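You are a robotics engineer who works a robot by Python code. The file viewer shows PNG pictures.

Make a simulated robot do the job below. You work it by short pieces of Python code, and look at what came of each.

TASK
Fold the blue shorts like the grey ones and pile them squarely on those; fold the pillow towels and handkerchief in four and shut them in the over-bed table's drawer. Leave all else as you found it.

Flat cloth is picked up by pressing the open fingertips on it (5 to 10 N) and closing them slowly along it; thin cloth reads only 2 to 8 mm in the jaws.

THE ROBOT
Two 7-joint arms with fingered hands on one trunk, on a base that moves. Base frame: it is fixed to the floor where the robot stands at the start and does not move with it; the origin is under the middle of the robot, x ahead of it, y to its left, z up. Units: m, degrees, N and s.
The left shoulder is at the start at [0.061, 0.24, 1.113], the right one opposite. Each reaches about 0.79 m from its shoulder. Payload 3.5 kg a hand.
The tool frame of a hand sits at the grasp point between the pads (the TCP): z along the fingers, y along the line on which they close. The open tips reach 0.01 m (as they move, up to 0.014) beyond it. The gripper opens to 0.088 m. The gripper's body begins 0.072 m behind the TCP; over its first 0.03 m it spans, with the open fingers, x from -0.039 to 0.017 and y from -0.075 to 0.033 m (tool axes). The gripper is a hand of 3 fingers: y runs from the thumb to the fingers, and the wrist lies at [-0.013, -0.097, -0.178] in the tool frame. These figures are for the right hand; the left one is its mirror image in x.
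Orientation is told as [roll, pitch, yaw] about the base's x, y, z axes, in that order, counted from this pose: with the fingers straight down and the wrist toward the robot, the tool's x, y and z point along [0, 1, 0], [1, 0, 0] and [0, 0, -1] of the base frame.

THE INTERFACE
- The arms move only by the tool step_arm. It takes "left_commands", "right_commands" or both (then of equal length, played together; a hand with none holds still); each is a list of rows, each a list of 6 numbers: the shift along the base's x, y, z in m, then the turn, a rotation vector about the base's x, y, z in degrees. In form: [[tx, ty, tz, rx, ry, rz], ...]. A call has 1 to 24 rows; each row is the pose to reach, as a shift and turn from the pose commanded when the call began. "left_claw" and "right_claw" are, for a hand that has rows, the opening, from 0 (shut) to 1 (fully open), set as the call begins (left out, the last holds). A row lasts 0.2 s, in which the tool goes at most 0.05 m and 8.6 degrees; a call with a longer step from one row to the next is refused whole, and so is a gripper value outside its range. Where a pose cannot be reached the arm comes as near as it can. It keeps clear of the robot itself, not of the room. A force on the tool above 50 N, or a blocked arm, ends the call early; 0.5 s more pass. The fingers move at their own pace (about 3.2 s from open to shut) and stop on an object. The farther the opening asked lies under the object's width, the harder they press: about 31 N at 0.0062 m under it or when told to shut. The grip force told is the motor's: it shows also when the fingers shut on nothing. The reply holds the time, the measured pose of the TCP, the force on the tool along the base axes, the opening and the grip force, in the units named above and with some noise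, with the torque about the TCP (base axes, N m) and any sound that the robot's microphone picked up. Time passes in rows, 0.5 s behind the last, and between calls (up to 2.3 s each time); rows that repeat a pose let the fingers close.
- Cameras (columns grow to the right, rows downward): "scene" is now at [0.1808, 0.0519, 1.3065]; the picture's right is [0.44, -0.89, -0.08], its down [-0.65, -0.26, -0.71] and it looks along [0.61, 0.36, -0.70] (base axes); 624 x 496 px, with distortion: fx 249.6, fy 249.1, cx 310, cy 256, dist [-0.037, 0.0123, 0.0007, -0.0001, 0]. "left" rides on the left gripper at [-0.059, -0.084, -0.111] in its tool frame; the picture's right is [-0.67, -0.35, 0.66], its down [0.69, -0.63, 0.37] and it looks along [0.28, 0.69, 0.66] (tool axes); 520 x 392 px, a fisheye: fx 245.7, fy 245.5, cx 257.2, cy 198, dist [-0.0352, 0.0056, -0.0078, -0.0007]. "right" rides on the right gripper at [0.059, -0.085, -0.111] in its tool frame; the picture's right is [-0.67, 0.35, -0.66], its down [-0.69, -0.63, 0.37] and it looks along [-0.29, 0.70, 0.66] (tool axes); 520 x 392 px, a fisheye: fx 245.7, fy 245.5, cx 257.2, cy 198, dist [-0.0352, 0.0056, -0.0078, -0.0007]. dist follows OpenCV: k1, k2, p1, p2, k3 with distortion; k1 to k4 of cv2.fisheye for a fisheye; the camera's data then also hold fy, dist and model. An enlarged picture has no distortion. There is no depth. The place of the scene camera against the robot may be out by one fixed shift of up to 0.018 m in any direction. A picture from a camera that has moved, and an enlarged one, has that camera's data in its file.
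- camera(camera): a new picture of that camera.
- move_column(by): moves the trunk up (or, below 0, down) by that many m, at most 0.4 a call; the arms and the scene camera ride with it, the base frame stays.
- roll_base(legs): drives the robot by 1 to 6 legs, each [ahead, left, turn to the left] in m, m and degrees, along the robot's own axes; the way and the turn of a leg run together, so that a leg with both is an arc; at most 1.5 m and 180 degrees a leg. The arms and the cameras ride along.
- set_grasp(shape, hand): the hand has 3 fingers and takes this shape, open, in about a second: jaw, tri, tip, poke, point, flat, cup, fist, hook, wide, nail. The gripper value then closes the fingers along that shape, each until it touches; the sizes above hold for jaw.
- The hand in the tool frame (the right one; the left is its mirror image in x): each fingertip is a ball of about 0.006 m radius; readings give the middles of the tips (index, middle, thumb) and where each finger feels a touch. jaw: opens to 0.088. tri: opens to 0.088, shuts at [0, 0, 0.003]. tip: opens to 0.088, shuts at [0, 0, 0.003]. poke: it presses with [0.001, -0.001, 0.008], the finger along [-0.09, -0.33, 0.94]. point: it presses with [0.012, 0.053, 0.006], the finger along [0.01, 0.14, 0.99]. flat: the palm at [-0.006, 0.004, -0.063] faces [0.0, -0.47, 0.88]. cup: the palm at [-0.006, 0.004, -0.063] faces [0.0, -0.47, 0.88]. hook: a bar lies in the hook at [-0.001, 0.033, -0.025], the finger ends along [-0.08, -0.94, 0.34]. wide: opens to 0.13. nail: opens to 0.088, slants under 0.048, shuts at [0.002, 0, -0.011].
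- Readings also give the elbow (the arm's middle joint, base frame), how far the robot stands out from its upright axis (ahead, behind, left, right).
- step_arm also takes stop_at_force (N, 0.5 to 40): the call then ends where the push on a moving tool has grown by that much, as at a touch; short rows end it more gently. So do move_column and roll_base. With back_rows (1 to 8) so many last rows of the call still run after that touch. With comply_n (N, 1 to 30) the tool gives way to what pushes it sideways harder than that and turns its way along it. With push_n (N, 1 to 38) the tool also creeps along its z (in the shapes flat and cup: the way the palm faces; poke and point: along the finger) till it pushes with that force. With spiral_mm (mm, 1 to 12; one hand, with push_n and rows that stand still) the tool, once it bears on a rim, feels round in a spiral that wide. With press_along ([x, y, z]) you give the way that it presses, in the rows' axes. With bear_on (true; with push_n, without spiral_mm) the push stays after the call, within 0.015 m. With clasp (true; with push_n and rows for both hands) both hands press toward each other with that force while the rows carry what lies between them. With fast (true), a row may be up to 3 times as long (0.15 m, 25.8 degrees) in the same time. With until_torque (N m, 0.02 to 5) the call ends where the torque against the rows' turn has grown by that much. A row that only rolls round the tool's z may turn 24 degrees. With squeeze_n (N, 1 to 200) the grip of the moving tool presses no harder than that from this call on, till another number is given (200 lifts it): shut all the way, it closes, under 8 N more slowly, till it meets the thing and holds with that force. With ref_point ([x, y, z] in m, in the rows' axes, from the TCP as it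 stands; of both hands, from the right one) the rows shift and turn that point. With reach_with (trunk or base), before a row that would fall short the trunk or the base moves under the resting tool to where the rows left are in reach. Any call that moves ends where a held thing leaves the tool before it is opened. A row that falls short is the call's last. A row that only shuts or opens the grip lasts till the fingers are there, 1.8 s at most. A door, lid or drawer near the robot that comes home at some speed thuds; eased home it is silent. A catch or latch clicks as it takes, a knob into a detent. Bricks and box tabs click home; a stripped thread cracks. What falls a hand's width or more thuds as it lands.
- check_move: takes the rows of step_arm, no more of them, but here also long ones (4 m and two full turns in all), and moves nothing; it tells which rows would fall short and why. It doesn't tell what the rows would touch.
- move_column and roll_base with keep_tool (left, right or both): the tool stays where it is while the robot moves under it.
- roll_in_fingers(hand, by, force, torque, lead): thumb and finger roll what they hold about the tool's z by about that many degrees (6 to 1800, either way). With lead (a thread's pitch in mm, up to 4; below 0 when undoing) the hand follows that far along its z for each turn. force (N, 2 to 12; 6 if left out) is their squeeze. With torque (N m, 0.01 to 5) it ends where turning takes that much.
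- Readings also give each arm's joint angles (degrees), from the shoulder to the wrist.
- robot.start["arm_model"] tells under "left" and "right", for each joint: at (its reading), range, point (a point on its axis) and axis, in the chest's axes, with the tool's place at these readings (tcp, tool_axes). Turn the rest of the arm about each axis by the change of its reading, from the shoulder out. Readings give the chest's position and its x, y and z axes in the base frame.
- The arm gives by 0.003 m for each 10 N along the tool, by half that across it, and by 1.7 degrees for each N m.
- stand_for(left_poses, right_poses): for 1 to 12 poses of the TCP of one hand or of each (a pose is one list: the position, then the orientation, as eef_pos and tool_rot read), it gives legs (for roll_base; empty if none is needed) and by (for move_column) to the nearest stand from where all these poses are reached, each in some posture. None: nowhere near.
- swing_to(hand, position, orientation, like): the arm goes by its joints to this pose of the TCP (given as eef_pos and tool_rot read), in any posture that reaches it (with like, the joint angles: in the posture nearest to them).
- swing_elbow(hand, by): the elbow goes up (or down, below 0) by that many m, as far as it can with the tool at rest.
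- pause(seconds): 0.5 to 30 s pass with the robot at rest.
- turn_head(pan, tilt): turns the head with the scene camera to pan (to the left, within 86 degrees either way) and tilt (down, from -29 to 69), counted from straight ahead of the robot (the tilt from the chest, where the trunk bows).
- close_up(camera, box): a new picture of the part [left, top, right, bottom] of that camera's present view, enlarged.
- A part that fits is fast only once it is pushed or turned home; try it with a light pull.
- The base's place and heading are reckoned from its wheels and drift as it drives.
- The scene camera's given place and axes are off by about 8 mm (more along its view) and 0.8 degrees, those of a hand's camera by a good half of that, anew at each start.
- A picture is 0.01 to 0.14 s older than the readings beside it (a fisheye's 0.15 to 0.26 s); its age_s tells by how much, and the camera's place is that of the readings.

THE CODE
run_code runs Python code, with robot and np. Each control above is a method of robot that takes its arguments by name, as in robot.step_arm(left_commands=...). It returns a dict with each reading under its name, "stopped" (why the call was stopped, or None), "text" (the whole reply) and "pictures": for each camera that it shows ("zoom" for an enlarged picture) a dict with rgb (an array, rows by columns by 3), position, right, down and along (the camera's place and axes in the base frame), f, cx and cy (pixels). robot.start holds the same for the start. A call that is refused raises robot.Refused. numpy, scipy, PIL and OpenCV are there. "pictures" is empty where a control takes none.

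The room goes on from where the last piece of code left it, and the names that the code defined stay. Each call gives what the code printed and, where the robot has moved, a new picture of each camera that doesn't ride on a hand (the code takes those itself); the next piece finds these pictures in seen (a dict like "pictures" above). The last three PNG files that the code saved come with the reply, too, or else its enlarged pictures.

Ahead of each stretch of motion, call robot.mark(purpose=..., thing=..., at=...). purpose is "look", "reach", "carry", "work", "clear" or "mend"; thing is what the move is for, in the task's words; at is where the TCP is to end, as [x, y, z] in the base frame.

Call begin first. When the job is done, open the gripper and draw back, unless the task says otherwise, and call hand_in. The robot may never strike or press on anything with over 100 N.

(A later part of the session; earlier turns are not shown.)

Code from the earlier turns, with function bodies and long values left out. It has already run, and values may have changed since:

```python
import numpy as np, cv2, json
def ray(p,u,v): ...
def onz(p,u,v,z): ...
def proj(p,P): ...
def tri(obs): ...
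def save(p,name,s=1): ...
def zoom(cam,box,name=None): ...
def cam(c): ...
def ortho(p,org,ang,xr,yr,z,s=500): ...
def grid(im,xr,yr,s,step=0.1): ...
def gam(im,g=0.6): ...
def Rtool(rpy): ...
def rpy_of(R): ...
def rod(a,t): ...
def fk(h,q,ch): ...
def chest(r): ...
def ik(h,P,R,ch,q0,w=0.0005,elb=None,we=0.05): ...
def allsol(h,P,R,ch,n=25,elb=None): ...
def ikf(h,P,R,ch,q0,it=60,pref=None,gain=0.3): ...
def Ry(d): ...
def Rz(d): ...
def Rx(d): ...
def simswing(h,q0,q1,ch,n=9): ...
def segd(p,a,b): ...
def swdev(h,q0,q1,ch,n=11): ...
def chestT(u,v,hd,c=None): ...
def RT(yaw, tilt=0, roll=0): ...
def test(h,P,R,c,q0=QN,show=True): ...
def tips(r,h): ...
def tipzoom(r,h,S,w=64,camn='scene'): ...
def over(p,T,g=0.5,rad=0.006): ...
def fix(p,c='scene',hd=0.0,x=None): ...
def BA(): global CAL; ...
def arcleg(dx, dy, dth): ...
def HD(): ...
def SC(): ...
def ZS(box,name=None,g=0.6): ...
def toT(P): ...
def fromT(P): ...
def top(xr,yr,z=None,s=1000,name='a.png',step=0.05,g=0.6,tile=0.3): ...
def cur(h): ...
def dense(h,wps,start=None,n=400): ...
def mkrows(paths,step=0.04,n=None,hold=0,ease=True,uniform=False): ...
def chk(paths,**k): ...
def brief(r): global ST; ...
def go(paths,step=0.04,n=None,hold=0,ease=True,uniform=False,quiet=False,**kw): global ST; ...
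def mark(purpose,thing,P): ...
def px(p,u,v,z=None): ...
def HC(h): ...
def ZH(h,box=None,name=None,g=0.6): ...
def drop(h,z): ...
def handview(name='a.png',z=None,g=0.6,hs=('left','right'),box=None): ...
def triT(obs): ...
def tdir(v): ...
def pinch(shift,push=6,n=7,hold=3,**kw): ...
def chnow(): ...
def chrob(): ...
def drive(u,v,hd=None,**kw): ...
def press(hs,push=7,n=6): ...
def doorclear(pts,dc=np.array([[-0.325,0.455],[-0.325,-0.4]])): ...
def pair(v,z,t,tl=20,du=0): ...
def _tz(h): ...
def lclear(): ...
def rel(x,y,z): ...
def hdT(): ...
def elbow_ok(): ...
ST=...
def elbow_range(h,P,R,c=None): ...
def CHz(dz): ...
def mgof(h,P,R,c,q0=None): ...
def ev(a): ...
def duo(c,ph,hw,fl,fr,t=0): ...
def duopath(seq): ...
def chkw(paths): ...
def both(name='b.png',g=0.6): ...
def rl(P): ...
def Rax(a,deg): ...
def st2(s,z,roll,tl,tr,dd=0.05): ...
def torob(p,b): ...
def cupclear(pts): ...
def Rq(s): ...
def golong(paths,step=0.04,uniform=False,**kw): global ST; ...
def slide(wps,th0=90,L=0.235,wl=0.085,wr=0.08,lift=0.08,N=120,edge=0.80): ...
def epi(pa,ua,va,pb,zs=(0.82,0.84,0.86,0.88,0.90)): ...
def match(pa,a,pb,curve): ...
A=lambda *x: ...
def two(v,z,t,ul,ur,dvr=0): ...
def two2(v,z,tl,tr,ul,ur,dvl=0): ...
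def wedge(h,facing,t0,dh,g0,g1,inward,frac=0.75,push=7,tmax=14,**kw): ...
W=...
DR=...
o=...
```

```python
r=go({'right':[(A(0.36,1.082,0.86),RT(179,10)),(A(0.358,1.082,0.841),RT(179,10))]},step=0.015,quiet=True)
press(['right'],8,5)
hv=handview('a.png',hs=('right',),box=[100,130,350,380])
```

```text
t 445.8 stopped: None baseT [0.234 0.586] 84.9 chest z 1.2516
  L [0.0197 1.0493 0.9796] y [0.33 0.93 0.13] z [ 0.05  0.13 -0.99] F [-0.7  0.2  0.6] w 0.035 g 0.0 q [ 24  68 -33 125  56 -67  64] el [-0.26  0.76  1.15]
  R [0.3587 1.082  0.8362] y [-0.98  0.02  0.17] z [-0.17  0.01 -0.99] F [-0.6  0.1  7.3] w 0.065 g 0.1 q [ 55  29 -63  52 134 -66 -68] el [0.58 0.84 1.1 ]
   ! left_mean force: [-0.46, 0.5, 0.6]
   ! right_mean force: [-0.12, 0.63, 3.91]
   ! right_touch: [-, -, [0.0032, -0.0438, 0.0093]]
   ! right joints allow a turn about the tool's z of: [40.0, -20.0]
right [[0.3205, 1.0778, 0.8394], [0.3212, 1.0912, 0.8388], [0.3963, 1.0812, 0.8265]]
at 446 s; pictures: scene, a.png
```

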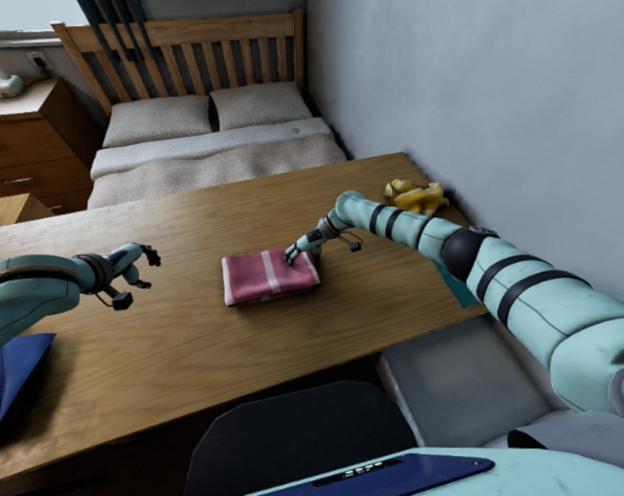

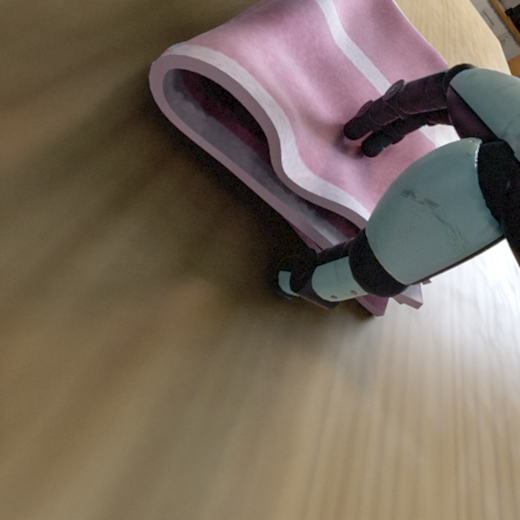

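```python
wedge('right',179,10,0.014,0.077,0.028,1,frac=0.85,push=8,tmax=27,squeeze_n=22)
PR,RR=cur('right')
mark('carry','pink pillow towel',(0.60,0.605,0.738))
r=go({'right':[(PR+A(0,0,0.001),None),(PR+A(0,0,0.002),None),(PR+A(0.004,0,0.012),None),(PR+A(0.02,0,0.03),RT(178,27))]},n=8,uniform=True,ease=False)
T=tips(ST,'right'); print([toT(t).round(4).tolist() for t in T], np.linalg.norm(T[:2].mean(0)-T[2]).round(4))
hv=handview('a.png',hs=('right',),box=[100,130,350,380])
```

```text
t 448.5 stopped: None baseT [0.234 0.586] 84.9 chest z 1.2516
  L [0.0194 1.0492 0.9797] y [0.33 0.93 0.14] z [ 0.05  0.13 -0.99] F [-1.  -0.1 -0.5] w 0.035 g 0.0 q [ 24  68 -33 125  56 -67  64] el [-0.26  0.76  1.15]
  R [0.3368 1.0831 0.8395] y [-0.89  0.01  0.45] z [-0.45  0.01 -0.89] F [-2.9  0.3  8.6] w 0.0095 g 0.0 q [ 51  22 -51  38 148 -78 -82] el [0.55 0.84 1.08]
   ! left_mean force: [-0.92, 0.39, -0.49]
   ! right_mean force: [-0.48, -0.64, 8.38]
   ! right_touch: [-, -, [0.003, -0.0226, 0.01]]
   ! right joints allow a turn about the tool's z of: [100.0, -10.0]
right [[0.3271, 1.077, 0.8386], [0.3263, 1.0927, 0.8388], [0.3531, 1.0823, 0.8274]] gap 0.0289
t 450.8 stopped: None baseT [0.234 0.586] 84.9 chest z 1.252
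  L [0.02   1.0496 0.9797] y [0.33 0.93 0.13] z [ 0.05  0.13 -0.99] F [-0.6  0.7  0. ] w 0.035 g 0.1 q [ 24  68 -33 125  56 -67  64] el [-0.26  0.76  1.15]
  R [0.3577 1.0818 0.8666] y [-0.89  0.03  0.46] z [-0.46  0.02 -0.89] F [-0.9 -0.3  2.1] w 0.0 g 21.8 q [ 47  26 -42  49 141 -80 -73] el [0.58 0.82 1.07]
   ! right joints allow a turn about the tool's z of: [50.0, -20.0]
[[0.3532, 1.0771, 0.8651], [0.352, 1.0909, 0.8641], [0.3712, 1.0834, 0.8567]] 0.0202
at 451 s; pictures: scene, a.png
```

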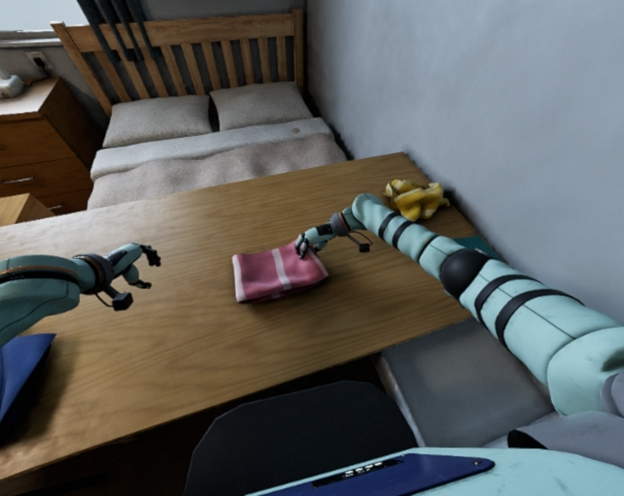

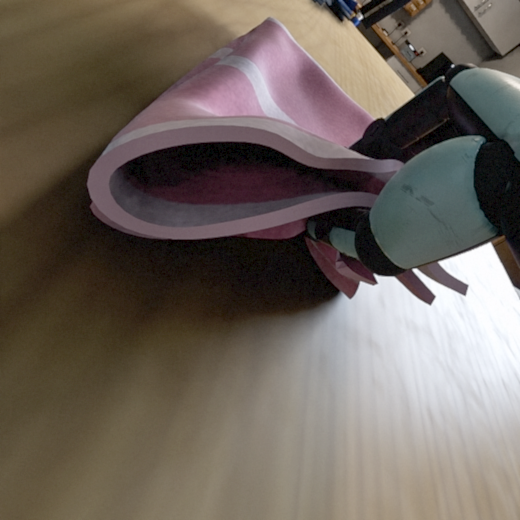

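```python
z2=ZH('right',[205,215,295,295],'z2.png',0.38)
z1=ZS([270,225,345,305],'z1.png',0.5)
```

```text
at 451 s; pictures: z2.png, z1.png
```

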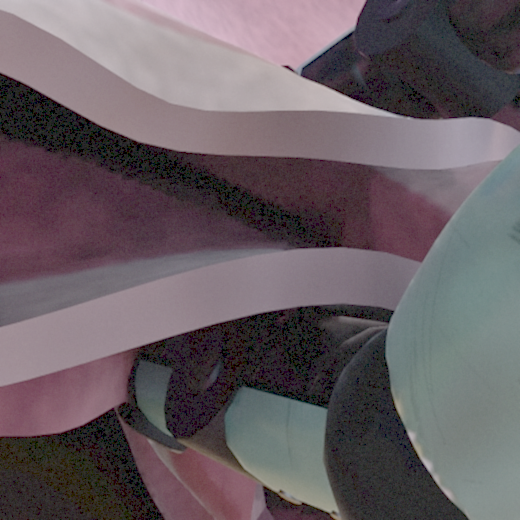

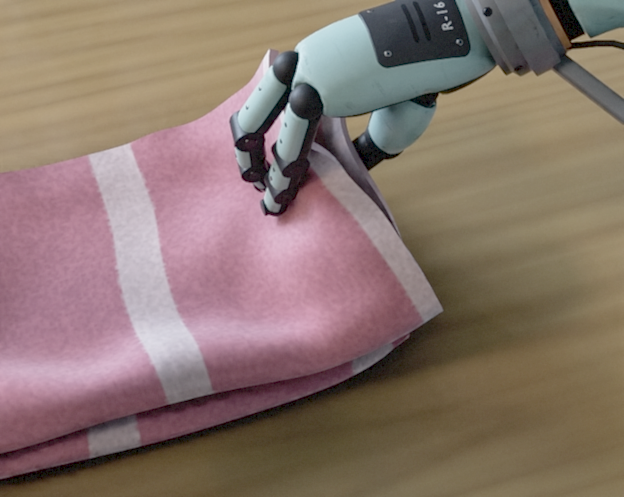

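```python
o=slide([(0.357,1.082),(0.50,1.045),(0.59,0.96),(0.63,0.85),(0.624,0.76),(0.598,0.61)],th0=180,L=0.205,lift=0.06,wl=0.09,wr=0.06); print(o[::17].round(3)); print(o[-1].round(3))
DR1=[(A(0.42,1.073,0.868),RT(174,27)),(A(0.50,1.045,0.868),RT(164,27)),(A(0.59,0.96,0.868),RT(144,26)),(A(0.63,0.85,0.866),RT(122,24)),(A(0.624,0.765,0.856),RT(104,22))]
if chkw({'right':DR1}):
    r=go({'right':DR1},step=0.025)
    top((0.3,0.95),(0.5,1.25),0.83,1100,'top.png')
    T=tips(ST,'right'); print([toT(t).round(4).tolist() for t in T], np.linalg.norm(T[:2].mean(0)-T[2]).round(4))
    hv=handview('a.png',hs=('right',),box=[100,110,350,360],g=0.45)
```

```text
[[  0.362   1.081 179.497   0.157   1.083  70.   ]
 [  0.452   1.064 171.784   0.249   1.093  70.   ]
 [  0.532   1.024 160.493   0.338   1.093  70.   ]
 [  0.592   0.956 144.651   0.425   1.075  70.   ]
 [  0.627   0.872 127.361   0.502   1.035  70.   ]
 [  0.627   0.783 108.46    0.562   0.977  70.   ]
 [  0.613   0.693  94.433   0.597   0.898  48.   ]]
[ 0.598  0.61  87.362  0.607  0.815 14.   ]
every row is in reach
t 456.7 stopped: None baseT [0.234 0.586] 84.9 chest z 1.2519
  L [0.0208 1.0488 0.9803] y [0.33 0.93 0.14] z [ 0.05  0.13 -0.99] F [-2.8 -0.8 -1.3] w 0.035 g 0.0 q [ 24  68 -34 125  56 -67  64] el [-0.26  0.76  1.15]
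  R [0.6239 0.7654 0.8562] y [-0.23  0.9   0.37] z [-0.09  0.36 -0.93] F [-0.7 -0.7  0.6] w 0.0 g 21.8 q [-50  53   0 121 127  -8 -85] el [0.68 0.38 1.15]
   ! right joints allow a turn about the tool's z of: [220.0, -330.0]
[[0.619, 0.7645, 0.8539], [0.6338, 0.7722, 0.853], [0.6356, 0.7542, 0.8488]] 0.0175
at 457 s; pictures: scene, top.png, a.png
```

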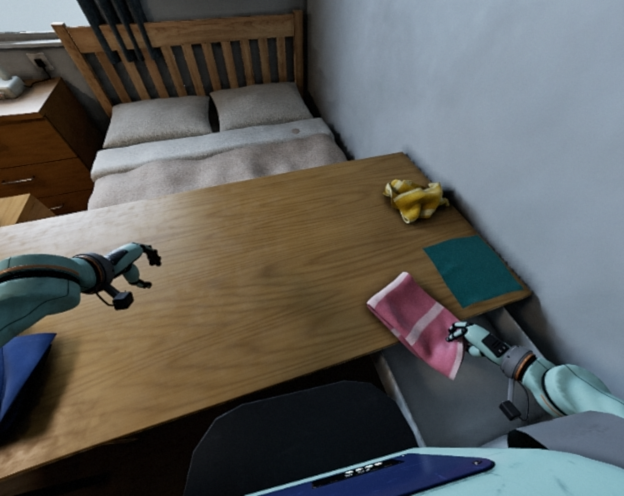

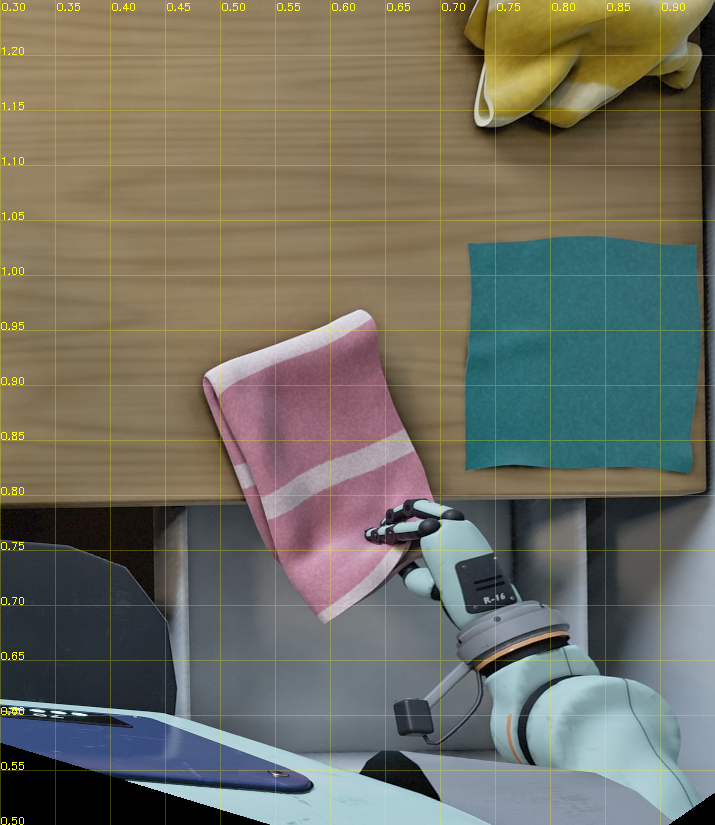

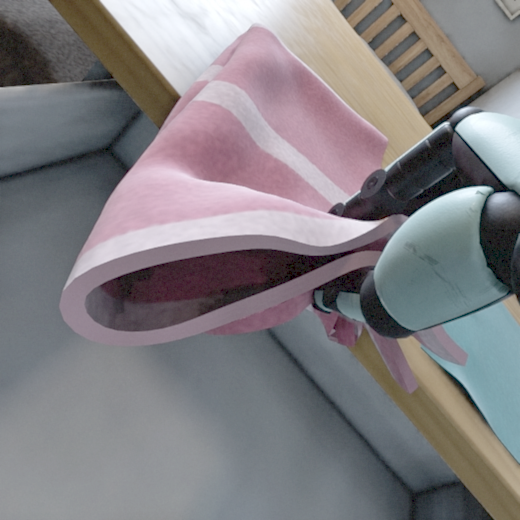

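```python
o=slide([(0.624,0.765),(0.628,0.70),(0.62,0.65),(0.604,0.605)],th0=113,L=0.19,lift=0.06,wl=0.09,wr=0.06); print(o[::20].round(3)); print(o[-1].round(3))
DR2=[(A(0.628,0.71,0.825),RT(97,18)),(A(0.622,0.665,0.785),RT(92,12)),(A(0.611,0.628,0.76),RT(89,6)),(A(0.603,0.607,0.752),RT(88,2)),(A(0.602,0.604,0.738),RT(88,0))]
if chkw({'right':DR2}):
    r=go({'right':DR2},step=0.016)
    top((0.4,0.95),(0.48,0.95),0.72,1400,'top.png')
    hv=handview('a.png',hs=('right',),box=[80,70,370,360],g=0.45)
```

```text
[[  0.624   0.764 112.794   0.551   0.939  67.   ]
 [  0.627   0.736 109.115   0.565   0.916  61.   ]
 [  0.628   0.709 105.842   0.576   0.892  47.   ]
 [  0.626   0.681 102.353   0.586   0.867  35.   ]
 [  0.621   0.654  98.565   0.593   0.842  24.   ]
 [  0.613   0.628  94.691   0.597   0.817  12.   ]]
[ 0.604  0.605 92.058  0.597  0.795  0.   ]
every row is in reach
t 460.5 stopped: None baseT [0.234 0.586] 84.9 chest z 1.2528
  L [0.0206 1.0485 0.9803] y [0.33 0.93 0.14] z [ 0.05  0.13 -0.99] F [ 0.1  0.3 -1. ] w 0.035 g 0.0 q [ 24  68 -34 125  56 -67  64] el [-0.26  0.76  1.15]
  R [0.6016 0.604  0.7379] y [0.03 1.   0.  ] z [ 0.  0. -1.] F [0.3 0.6 0.7] w 0.0 g 21.6 q [-56  49 -19 112 127  14 -98] el [0.65 0.35 1.15]
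   ! right joints allow a turn about the tool's z of: [120.0, -350.0]
at 461 s; pictures: scene, top.png, a.png
```

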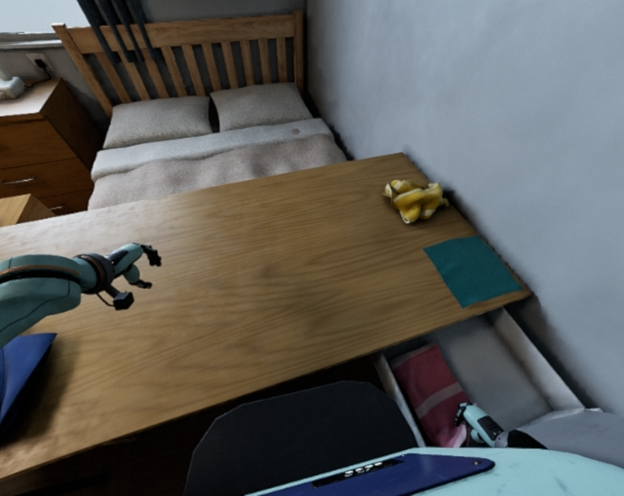

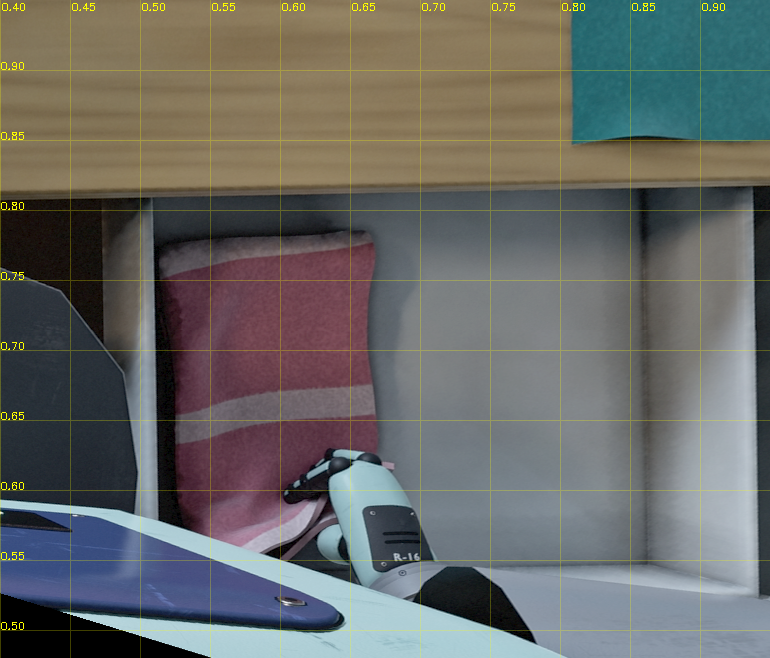

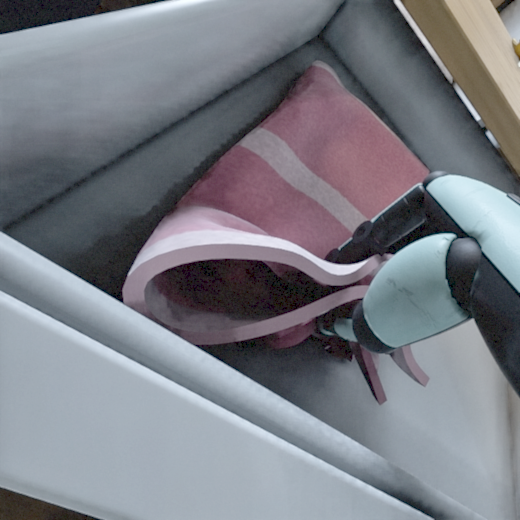

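```python
r=go({'right':[(A(0.601,0.628,0.735),RT(88,-3))]},n=5,quiet=True)
mark('clear','pink pillow towel',(0.66,0.66,0.83))
r=go({'right':[(A(0.601,0.616,0.734),RT(88,-5))]},n=6,right_claw=0.48,quiet=True,ease=False)
W={'right':[(A(0.603,0.605,0.755),RT(88,-6)),(A(0.612,0.60,0.79),RT(88,-4)),(A(0.67,0.66,0.835),RT(86,4))]}
if chkw(W):
    r=go(W,step=0.018)
    top((0.4,0.95),(0.48,0.95),0.72,1400,'top.png')
    hv=handview('a.png',hs=('right',),box=[40,90,340,390],g=0.45)
```

```text
every row is in reach
t 466.7 stopped: None baseT [0.234 0.586] 84.9 chest z 1.252
  L [0.021  1.0488 0.9803] y [0.33 0.93 0.13] z [ 0.05  0.13 -0.99] F [-0.8 -0.  -0.4] w 0.035 g 0.1 q [ 24  68 -34 125  56 -67  64] el [-0.26  0.76  1.15]
  R [0.6691 0.6591 0.8353] y [0.07 1.   0.07] z [ 0.    0.07 -1.  ] F [ 0.1 -0.1  0.5] w 0.0428 g 0.0 q [-65  74  -7 124 120  22 -72] el [0.73 0.41 1.25]
   ! right joints allow a turn about the tool's z of: [200.0, -330.0]
at 467 s; pictures: scene, top.png, a.png
```

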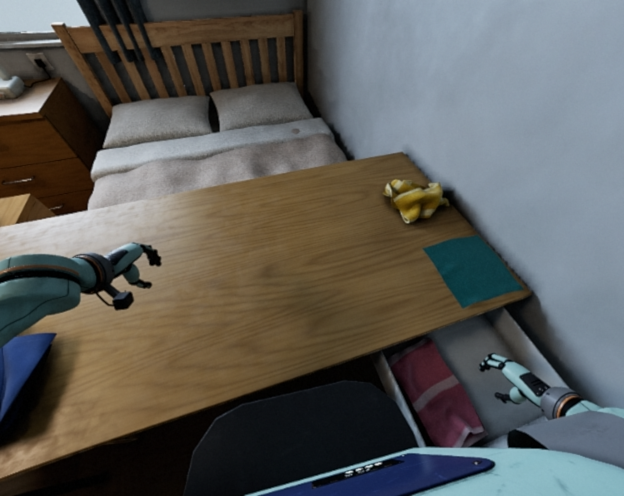

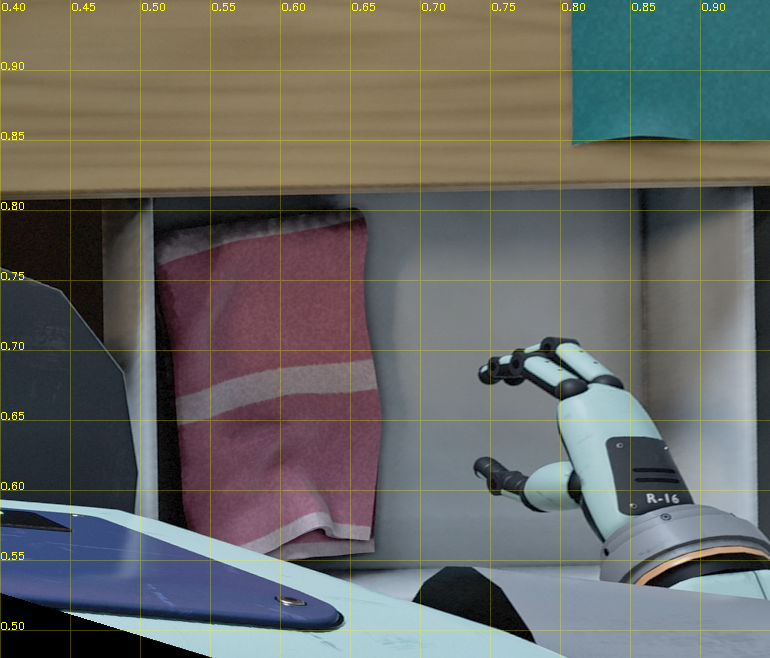

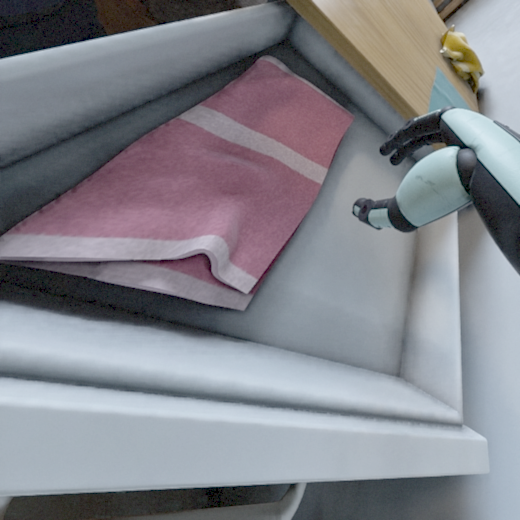

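```python
top((0.6,1.0),(0.75,1.42),0.822,1300,'top.png')
def trace(h,W,q=None,step=0.03,every=2):
    q=np.array(ST[h+'_joint angles']) if q is None else q
    f,g,L,P0,R0=dense(h,W); n=max(3,int(L/step))
    for i,s in enumerate(np.linspace(0,1,n+1)[1:]):
        q,e,a,pts=test(h,f(s),g(s).as_matrix(),chnow(),q,show=False)
        if i%every==0 or i==n-1: print(np.round(f(s),2),'e %.3f'%e,q.round().astype(int),pts[3].round(2))
    return q
for W in ([(A(0.68,0.76,0.875),RT(100,10)),(A(0.72,0.87,0.885),RT(100,6)),(A(0.75,0.93,0.86),RT(92,0)),(A(0.75,0.93,0.83),RT(92,0)),(A(0.2,1.0,0.83),RT(92,0))],
          [(A(0.67,0.76,0.875),RT(112,14)),(A(0.71,0.88,0.885),RT(125,6)),(A(0.75,0.93,0.86),RT(100,0)),(A(0.75,0.93,0.83),RT(92,0)),(A(0.2,1.0,0.83),RT(92,0))]):
    trace('right',W); chkw({'right':W}); print()
```

```text
[0.67 0.69 0.85] e 0.000 [-25 101 -59 127 101  49 -51] [0.78 0.54 1.29]
[0.68 0.74 0.87] e 0.000 [-11 105 -64 126  98  41 -43] [0.78 0.56 1.3 ]
[0.69 0.8  0.88] e 0.000 [ -2 105 -61 122 106  27 -39] [0.78 0.57 1.3 ]
[0.71 0.86 0.88] e 0.000 [ 18 102 -72 114 117  14 -38] [0.78 0.59 1.29]
[0.74 0.92 0.87] e 0.000 [  64   93 -115  101  129   10  -36] [0.77 0.66 1.29]
[0.75 0.93 0.83] e 0.000 [  61   85 -116   93  129   12  -32] [0.77 0.69 1.26]
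[0.74 0.93 0.83] e 0.000 [  63   84 -119   94  133   13  -35] [0.77 0.7  1.26]
[0.72 0.93 0.83] e 0.000 [  67   82 -124   97  140   18  -43] [0.76 0.71 1.26]
[0.68 0.94 0.83] e 0.000 [  72   79 -128  102  149   25  -52] [0.75 0.73 1.27]
[0.63 0.94 0.83] e 0.000 [  75   74 -130  107  156   34  -60] [0.74 0.75 1.26]
[0.57 0.95 0.83] e 0.000 [  77   67 -129  112  162   45  -67] [0.72 0.79 1.25]
[0.5  0.96 0.83] e 0.000 [  91   44 -145  113  162   56  -48] [0.62 0.87 1.27]
[0.41 0.97 0.83] e 0.010 [  93   29 -146  112  162   65  -41] [0.55 0.9  1.27]
[0.31 0.99 0.83] e 0.000 [  29   22  -56  102  155   92 -147] [0.57 0.73 1.  ]
[0.2  1.   0.83] e 0.000 [  35    3  -58   84  148   94 -146] [0.47 0.76 1.  ]
right hand would fall short: row 5 (row 5: joint 3, 5 at its end (1 is at the shoulder); short by 0.278 m and 0.0 degrees; another posture of the arm reaches the last pose; with reach_with the robot looks for a place from which the rows are in reach)

[0.67 0.67 0.85] e 0.000 [-25 101 -61 126  97  50 -50] [0.78 0.54 1.28]
[0.67 0.71 0.86] e 0.000 [-12 104 -70 125  86  46 -41] [0.78 0.56 1.3 ]
[0.67 0.75 0.87] e 0.000 [ -7 105 -67 121  73  39 -28] [0.78 0.56 1.3 ]
[0.68 0.81 0.88] e 0.000 [  3 103 -63 115  59  22  -2] [0.78 0.58 1.29]
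[0.71 0.87 0.88] e 0.000 [ 27  99 -77 104   7  19  52] [0.78 0.61 1.28]
[0.73 0.9  0.88] e 0.000 [ 35  96 -80  99  -8  16  75] [0.78 0.62 1.27]
[0.75 0.92 0.87] e 0.000 [ 44  93 -89  95 -13   8  94] [0.78 0.64 1.26]
[0.75 0.93 0.85] e 0.000 [ 47  89 -95  94   2  -3  93] [0.78 0.66 1.25]
[0.75 0.93 0.83] e 0.000 [ 39  87 -86  93  15  -8  84] [0.78 0.66 1.23]
[0.73 0.93 0.83] e 0.000 [ 35  86 -81  96  23 -12  76] [0.78 0.65 1.23]
[0.7  0.94 0.83] e 0.000 [ 31  84 -73 100  28 -19  74] [0.78 0.65 1.21]
[0.66 0.94 0.83] e 0.000 [ 27  81 -67 105  30 -30  75] [0.77 0.65 1.19]
[0.6  0.95 0.83] e 0.000 [ 25  74 -62 110  31 -43  78] [0.76 0.66 1.16]
[0.54 0.96 0.83] e 0.000 [ 24  64 -58 114  33 -58  81] [0.74 0.67 1.12]
[0.46 0.97 0.83] e 0.000 [ 25  49 -56 113  33 -75  84] [0.69 0.69 1.06]
[0.36 0.98 0.83] e 0.000 [ 27  31 -55 108  31 -88  86] [0.62 0.72 1.01]
[0.26 0.99 0.83] e 0.000 [ 33  14 -59  95  28 -94  92] [0.52 0.76 1.  ]
[0.2  1.   0.83] e 0.000 [ 41   6 -66  84  31 -94  99] [0.48 0.79 1.02]
every row is in reach
at 467 s; pictures: scene, top.png
```

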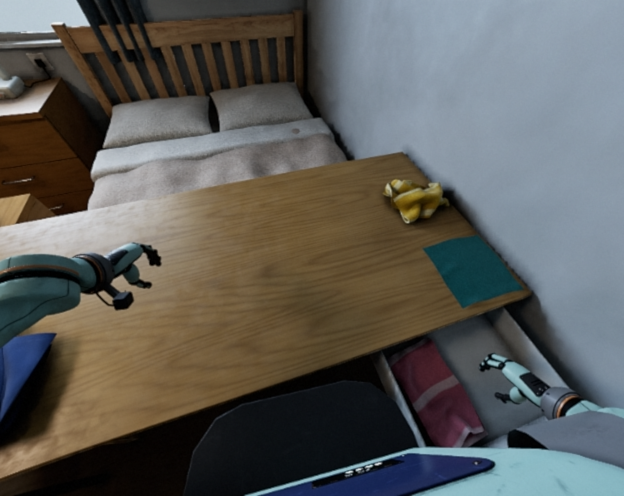

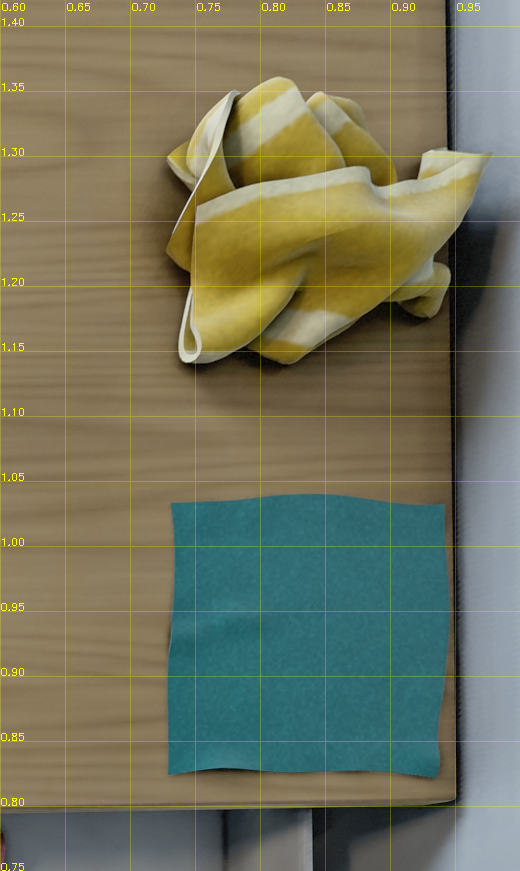

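```python
W={'right':[(A(0.67,0.76,0.875),RT(112,14)),(A(0.71,0.88,0.885),RT(125,6)),(A(0.746,0.928,0.862),RT(102,2)),(A(0.747,0.93,0.835),RT(90,1))]}
mark('reach','handkerchief',(0.747,0.93,0.83))
r=go(W,step=0.022,right_claw=1.0)
press(['right'],5,4)
hv=handview('a.png',hs=('right',),box=[110,100,370,360])
SL={'right':[(A(0.55,0.95,0.83),RT(90,1)),(A(0.147,1.02,0.83),RT(90,1))]}
chkw(SL)
```

```text
t 472.5 stopped: None baseT [0.234 0.586] 84.9 chest z 1.252
  L [0.0213 1.0495 0.9802] y [0.33 0.93 0.13] z [ 0.05  0.13 -0.99] F [-0.6  0.9 -0.3] w 0.035 g 0.0 q [ 24  68 -34 125  56 -67  64] el [-0.26  0.76  1.15]
  R [0.7471 0.9307 0.8348] y [0.   1.   0.01] z [-0.01  0.01 -1.  ] F [-0.4 -0.   0.9] w 0.086 g 0.1 q [  1  77 -32  94  65 -26  26] el [0.77 0.59 1.17]
   ! right joints allow a turn about the tool's z of: [180.0, 0.0]
t 473.8 stopped: None baseT [0.234 0.586] 84.9 chest z 1.252
  L [0.0213 1.0495 0.9802] y [0.33 0.93 0.13] z [ 0.05  0.13 -0.99] F [-0.6  0.9 -0.3] w 0.035 g 0.1 q [ 24  68 -34 125  56 -67  64] el [-0.26  0.76  1.15]
  R [0.7475 0.9304 0.8303] y [-0.    1.    0.01] z [-0.01  0.01 -1.  ] F [-0.7  0.3  1.4] w 0.086 g 0.0 q [  2  76 -32  94  65 -25  25] el [0.77 0.59 1.16]
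   ! left_mean force: [-0.05, 1.11, -0.26]
   ! right_mean force: [-0.18, 0.36, 0.76]
   ! right joints allow a turn about the tool's z of: [180.0, 0.0]
right [[0.7427, 0.9806, 0.8295], [0.7571, 0.9804, 0.8275], [0.7475, 0.8805, 0.8286]]
every row is in reach
at 474 s; pictures: scene, a.png
```

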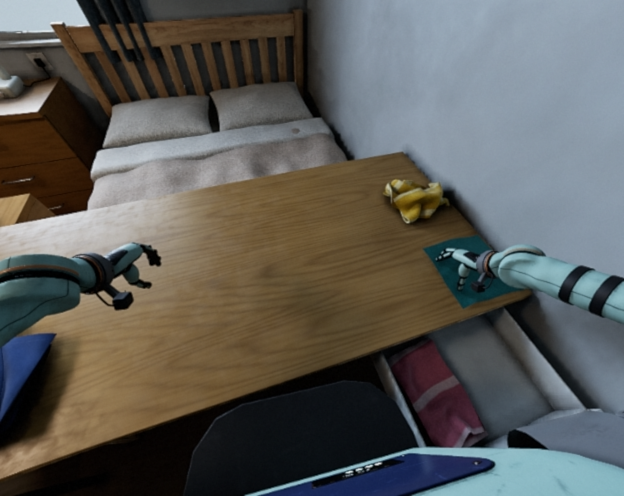

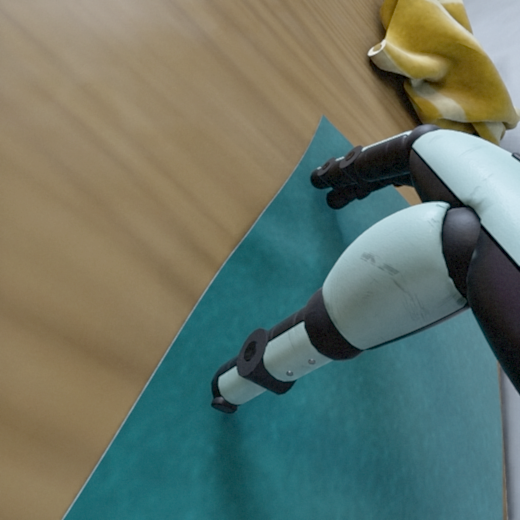

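```python
mark('carry','handkerchief',(0.147,1.02,0.83))
P0,R0=cur('right')
a=mkrows({'right':[(P0+A(-0.2,0.025,0),None)]},step=0.018)
a['right_commands']=[[0]*6]*3+a['right_commands']
r=robot.step_arm(**a,push_n=6,press_along=[0,0,-1]); brief(r)
top((0.4,1.0),(0.75,1.2),0.822,1300,'top.png')
hv=handview('a.png',hs=('right',),box=[110,100,390,380])
```

```text
t 477.5 stopped: None baseT [0.234 0.586] 84.9 chest z 1.252
  L [0.0204 1.0494 0.98  ] y [0.33 0.93 0.13] z [ 0.05  0.13 -0.99] F [-0.8  0.8 -0.2] w 0.035 g 0.0 q [ 24  68 -34 125  56 -67  64] el [-0.26  0.76  1.15]
  R [0.5473 0.9557 0.8289] y [0.   1.   0.02] z [ 0.    0.02 -1.  ] F [ 1.4 -0.8  6.3] w 0.086 g 0.1 q [  4  48 -29 113  36 -66  58] el [0.7  0.6  1.04]
   ! right joints allow a turn about the tool's z of: [100.0, -280.0]
at 477 s; pictures: scene, top.png, a.png
```

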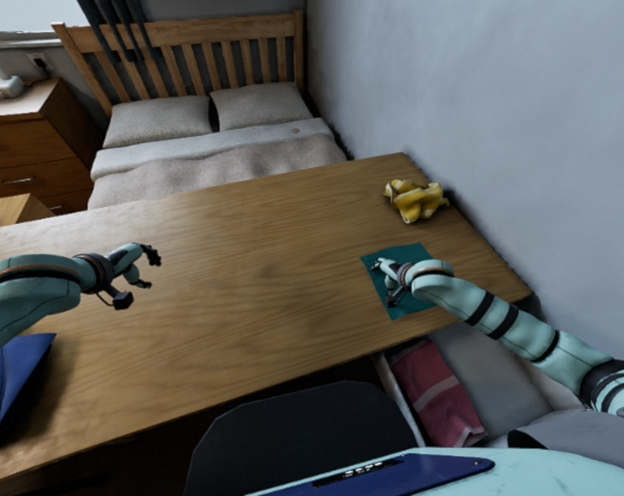

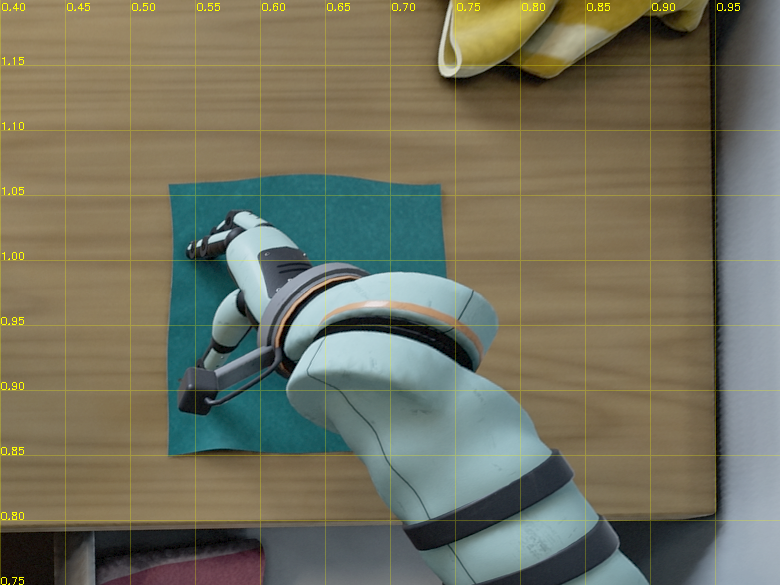

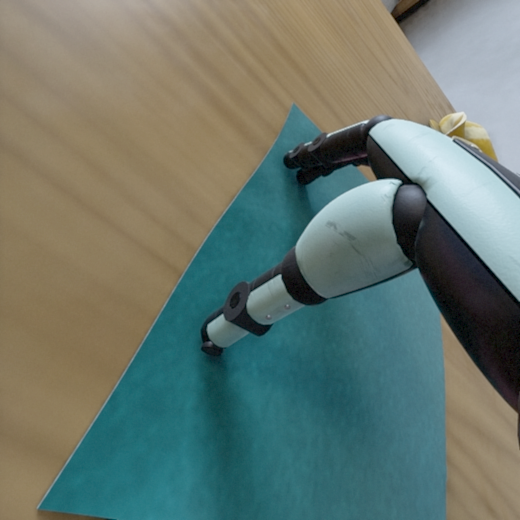

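```python
P0,R0=cur('right')
a=mkrows({'right':[(A(0.19,1.025,P0[2]),None)]},step=0.024)
r=robot.step_arm(**a,push_n=6,press_along=[0,0,-1]); brief(r)
top((0.0,0.6),(0.8,1.25),0.822,1500,'top.png')
both('b.png')
```

```text
t 481.6 stopped: None baseT [0.234 0.586] 84.9 chest z 1.252
  L [0.0198 1.0494 0.9799] y [0.33 0.93 0.13] z [ 0.05  0.13 -0.99] F [-0.1  1.  -0.8] w 0.035 g 0.1 q [ 24  68 -34 125  56 -67  64] el [-0.26  0.76  1.15]
  R [0.1887 1.0252 0.829 ] y [0.   1.   0.02] z [ 0.    0.02 -1.  ] F [ 1.  -0.3  5. ] w 0.078 g 0.0 q [ 28  -8 -45  78   9 -88  77] el [0.42 0.73 0.99]
   ! right joints allow a turn about the tool's z of: [0.0, -120.0]
at 484 s; pictures: scene, top.png, b.png
```

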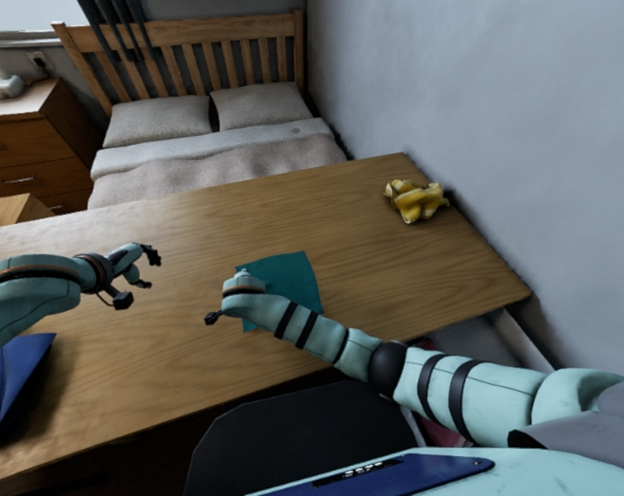

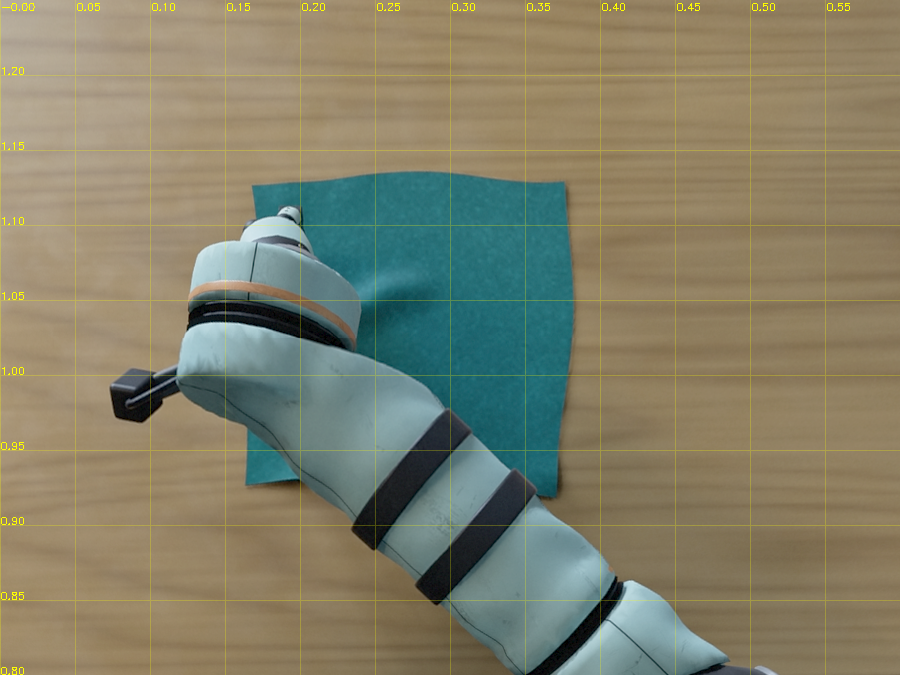

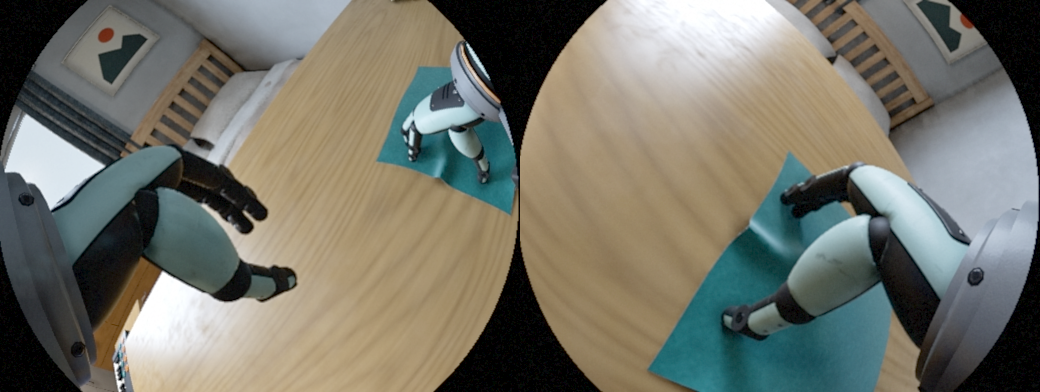

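```python
W={'left':[(A(0.05,1.07,0.96),RT(74,6)),(A(0.14,1.108,0.905),RT(80,2)),(A(0.187,1.116,0.862),RT(82,0))],'right':[(A(0.215,1.04,0.862),RT(91,1)),(A(0.32,1.10,0.885),RT(96,1)),(A(0.358,1.118,0.862),RT(98,0))]}
if chkw(W):
    mark('reach','handkerchief',(0.358,1.118,0.83))
    P0,R0=cur('right')
    r=go({'right':[(P0+A(0,0,0.012),None)]},n=2,quiet=True)
    r=go(W,step=0.02,uniform=True,left_claw=0.36,right_claw=0.36)
    hv=handview('a.png',z=0.827)
    top((0.0,0.6),(0.8,1.25),0.822,1500,'top.png')
```

```text
every row is in reach
t 491.5 stopped: None baseT [0.234 0.586] 84.9 chest z 1.2524
  L [0.188  1.1161 0.8617] y [0.14 0.99 0.  ] z [-0.  0. -1.] F [-1.3  0.5  0.2] w 0.0315 g 0.1 q [ 41  27 -50  88  40 -82  79] el [-0.07  0.85  1.05]
  R [0.3575 1.1181 0.8626] y [-0.14  0.99  0.  ] z [-0.  0. -1.] F [-0.1 -0.2 -0.1] w 0.0323 g 0.0 q [ 40  21 -42  82  40 -76  59] el [0.56 0.79 1.04]
   ! left joints allow a turn about the tool's z of: [110.0, -100.0]
   ! right joints allow a turn about the tool's z of: [100.0, -90.0]
at 492 s; pictures: scene, a.png, top.png
```

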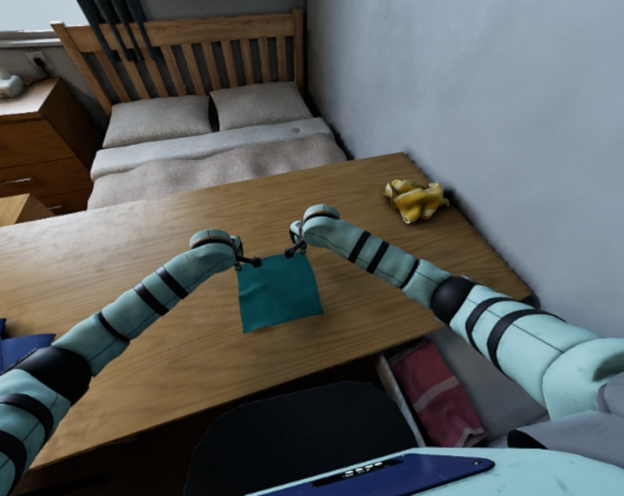

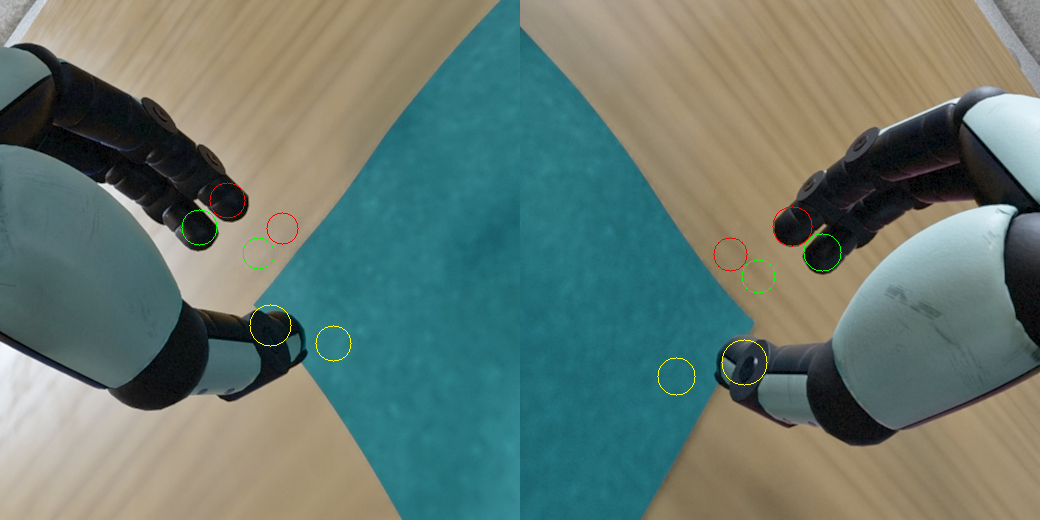

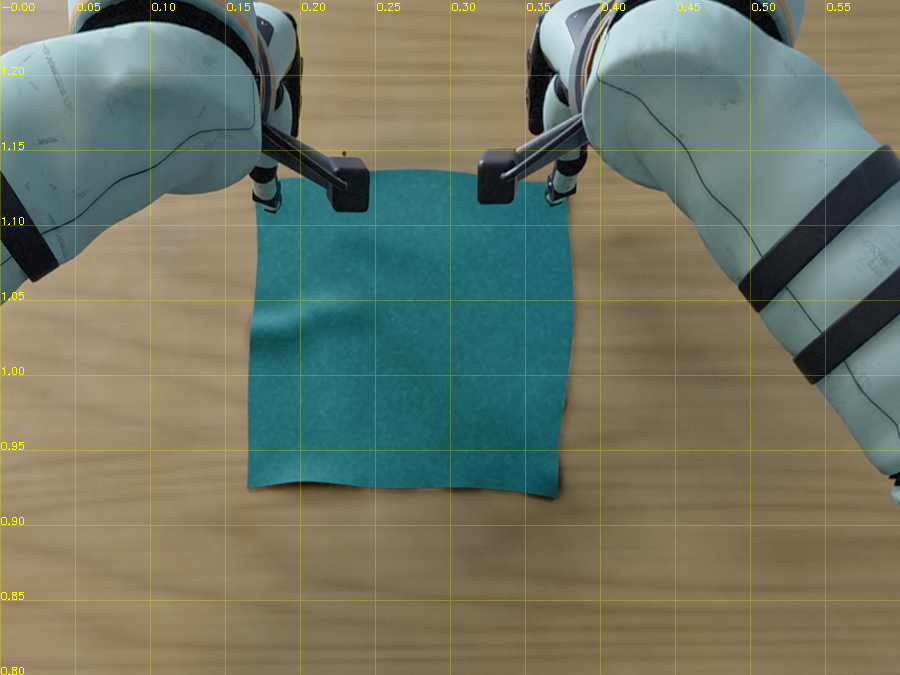

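```python
r=go({'left':[(A(0.190,1.118,0.8335),None)],'right':[(A(0.358,1.118,0.8335),None)]},step=0.012,quiet=True)
press(['left','right'],7,5)
pinch({'left':-0.008*ev(82),'right':-0.008*ev(98)},push=6,n=6,hold=3,squeeze_n=200)
for h in ('left','right'):
    T=tips(ST,h); print(h,[toT(t).round(4).tolist() for t in T], np.linalg.norm(T[:2].mean(0)-T[2]).round(4))
hv=handview('a.png')
```

```text
t 494.0 stopped: None baseT [0.234 0.586] 84.9 chest z 1.2525
  L [0.1896 1.1172 0.8305] y [0.14 0.99 0.  ] z [-0.  0. -1.] F [-2.6 -0.9  8.7] w 0.031 g 0.1 q [ 40  25 -52  82  35 -76  77] el [-0.06  0.85  1.04]
  R [0.3574 1.1173 0.8301] y [-0.14  0.99  0.  ] z [-0.  0. -1.] F [0.2 0.7 7. ] w 0.0315 g 0.1 q [ 39  19 -43  76  36 -69  57] el [0.55 0.79 1.03]
   ! left_mean force: [-1.71, 0.58, 3.92]
   ! right_mean force: [-0.37, 0.35, 4.91]
   ! left joints allow a turn about the tool's z of: [100.0, -90.0]
   ! right joints allow a turn about the tool's z of: [90.0, -80.0]
left [[0.197, 1.1389, 0.8269], [0.1837, 1.1399, 0.8277], [0.1871, 1.0937, 0.8281]]
right [[0.3496, 1.1372, 0.8272], [0.3625, 1.1398, 0.8275], [0.3604, 1.0964, 0.8272]]
t 496.3 stopped: None baseT [0.234 0.586] 84.9 chest z 1.2524
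  L [0.1895 1.1095 0.8309] y [0.14 0.99 0.  ] z [-0.  0. -1.] F [1.5 1.6 5.4] w 0.0 g 30.4 q [ 39  25 -52  84  35 -77  78] el [-0.07  0.84  1.04]
  R [0.3585 1.1098 0.8314] y [-0.14  0.99  0.01] z [-0.  0. -1.] F [-2.   0.7  8.3] w 0.0 g 31.3 q [ 37  20 -43  79  36 -71  58] el [0.56 0.78 1.03]
   ! left_mean force: [0.97, 1.38, 6.02]
   ! right_mean force: [-0.33, 0.98, 7.72]
   ! left joints allow a turn about the tool's z of: [110.0, -90.0]
   ! right joints allow a turn about the tool's z of: [90.0, -90.0]
left [[0.1939, 1.1077, 0.8289], [0.18, 1.1116, 0.8285], [0.1867, 1.1068, 0.8291]] 0.0029
right [[0.3531, 1.1114, 0.8267], [0.368, 1.1113, 0.8275], [0.3575, 1.1064, 0.8282]] 0.0059
at 497 s; pictures: scene, a.png
```

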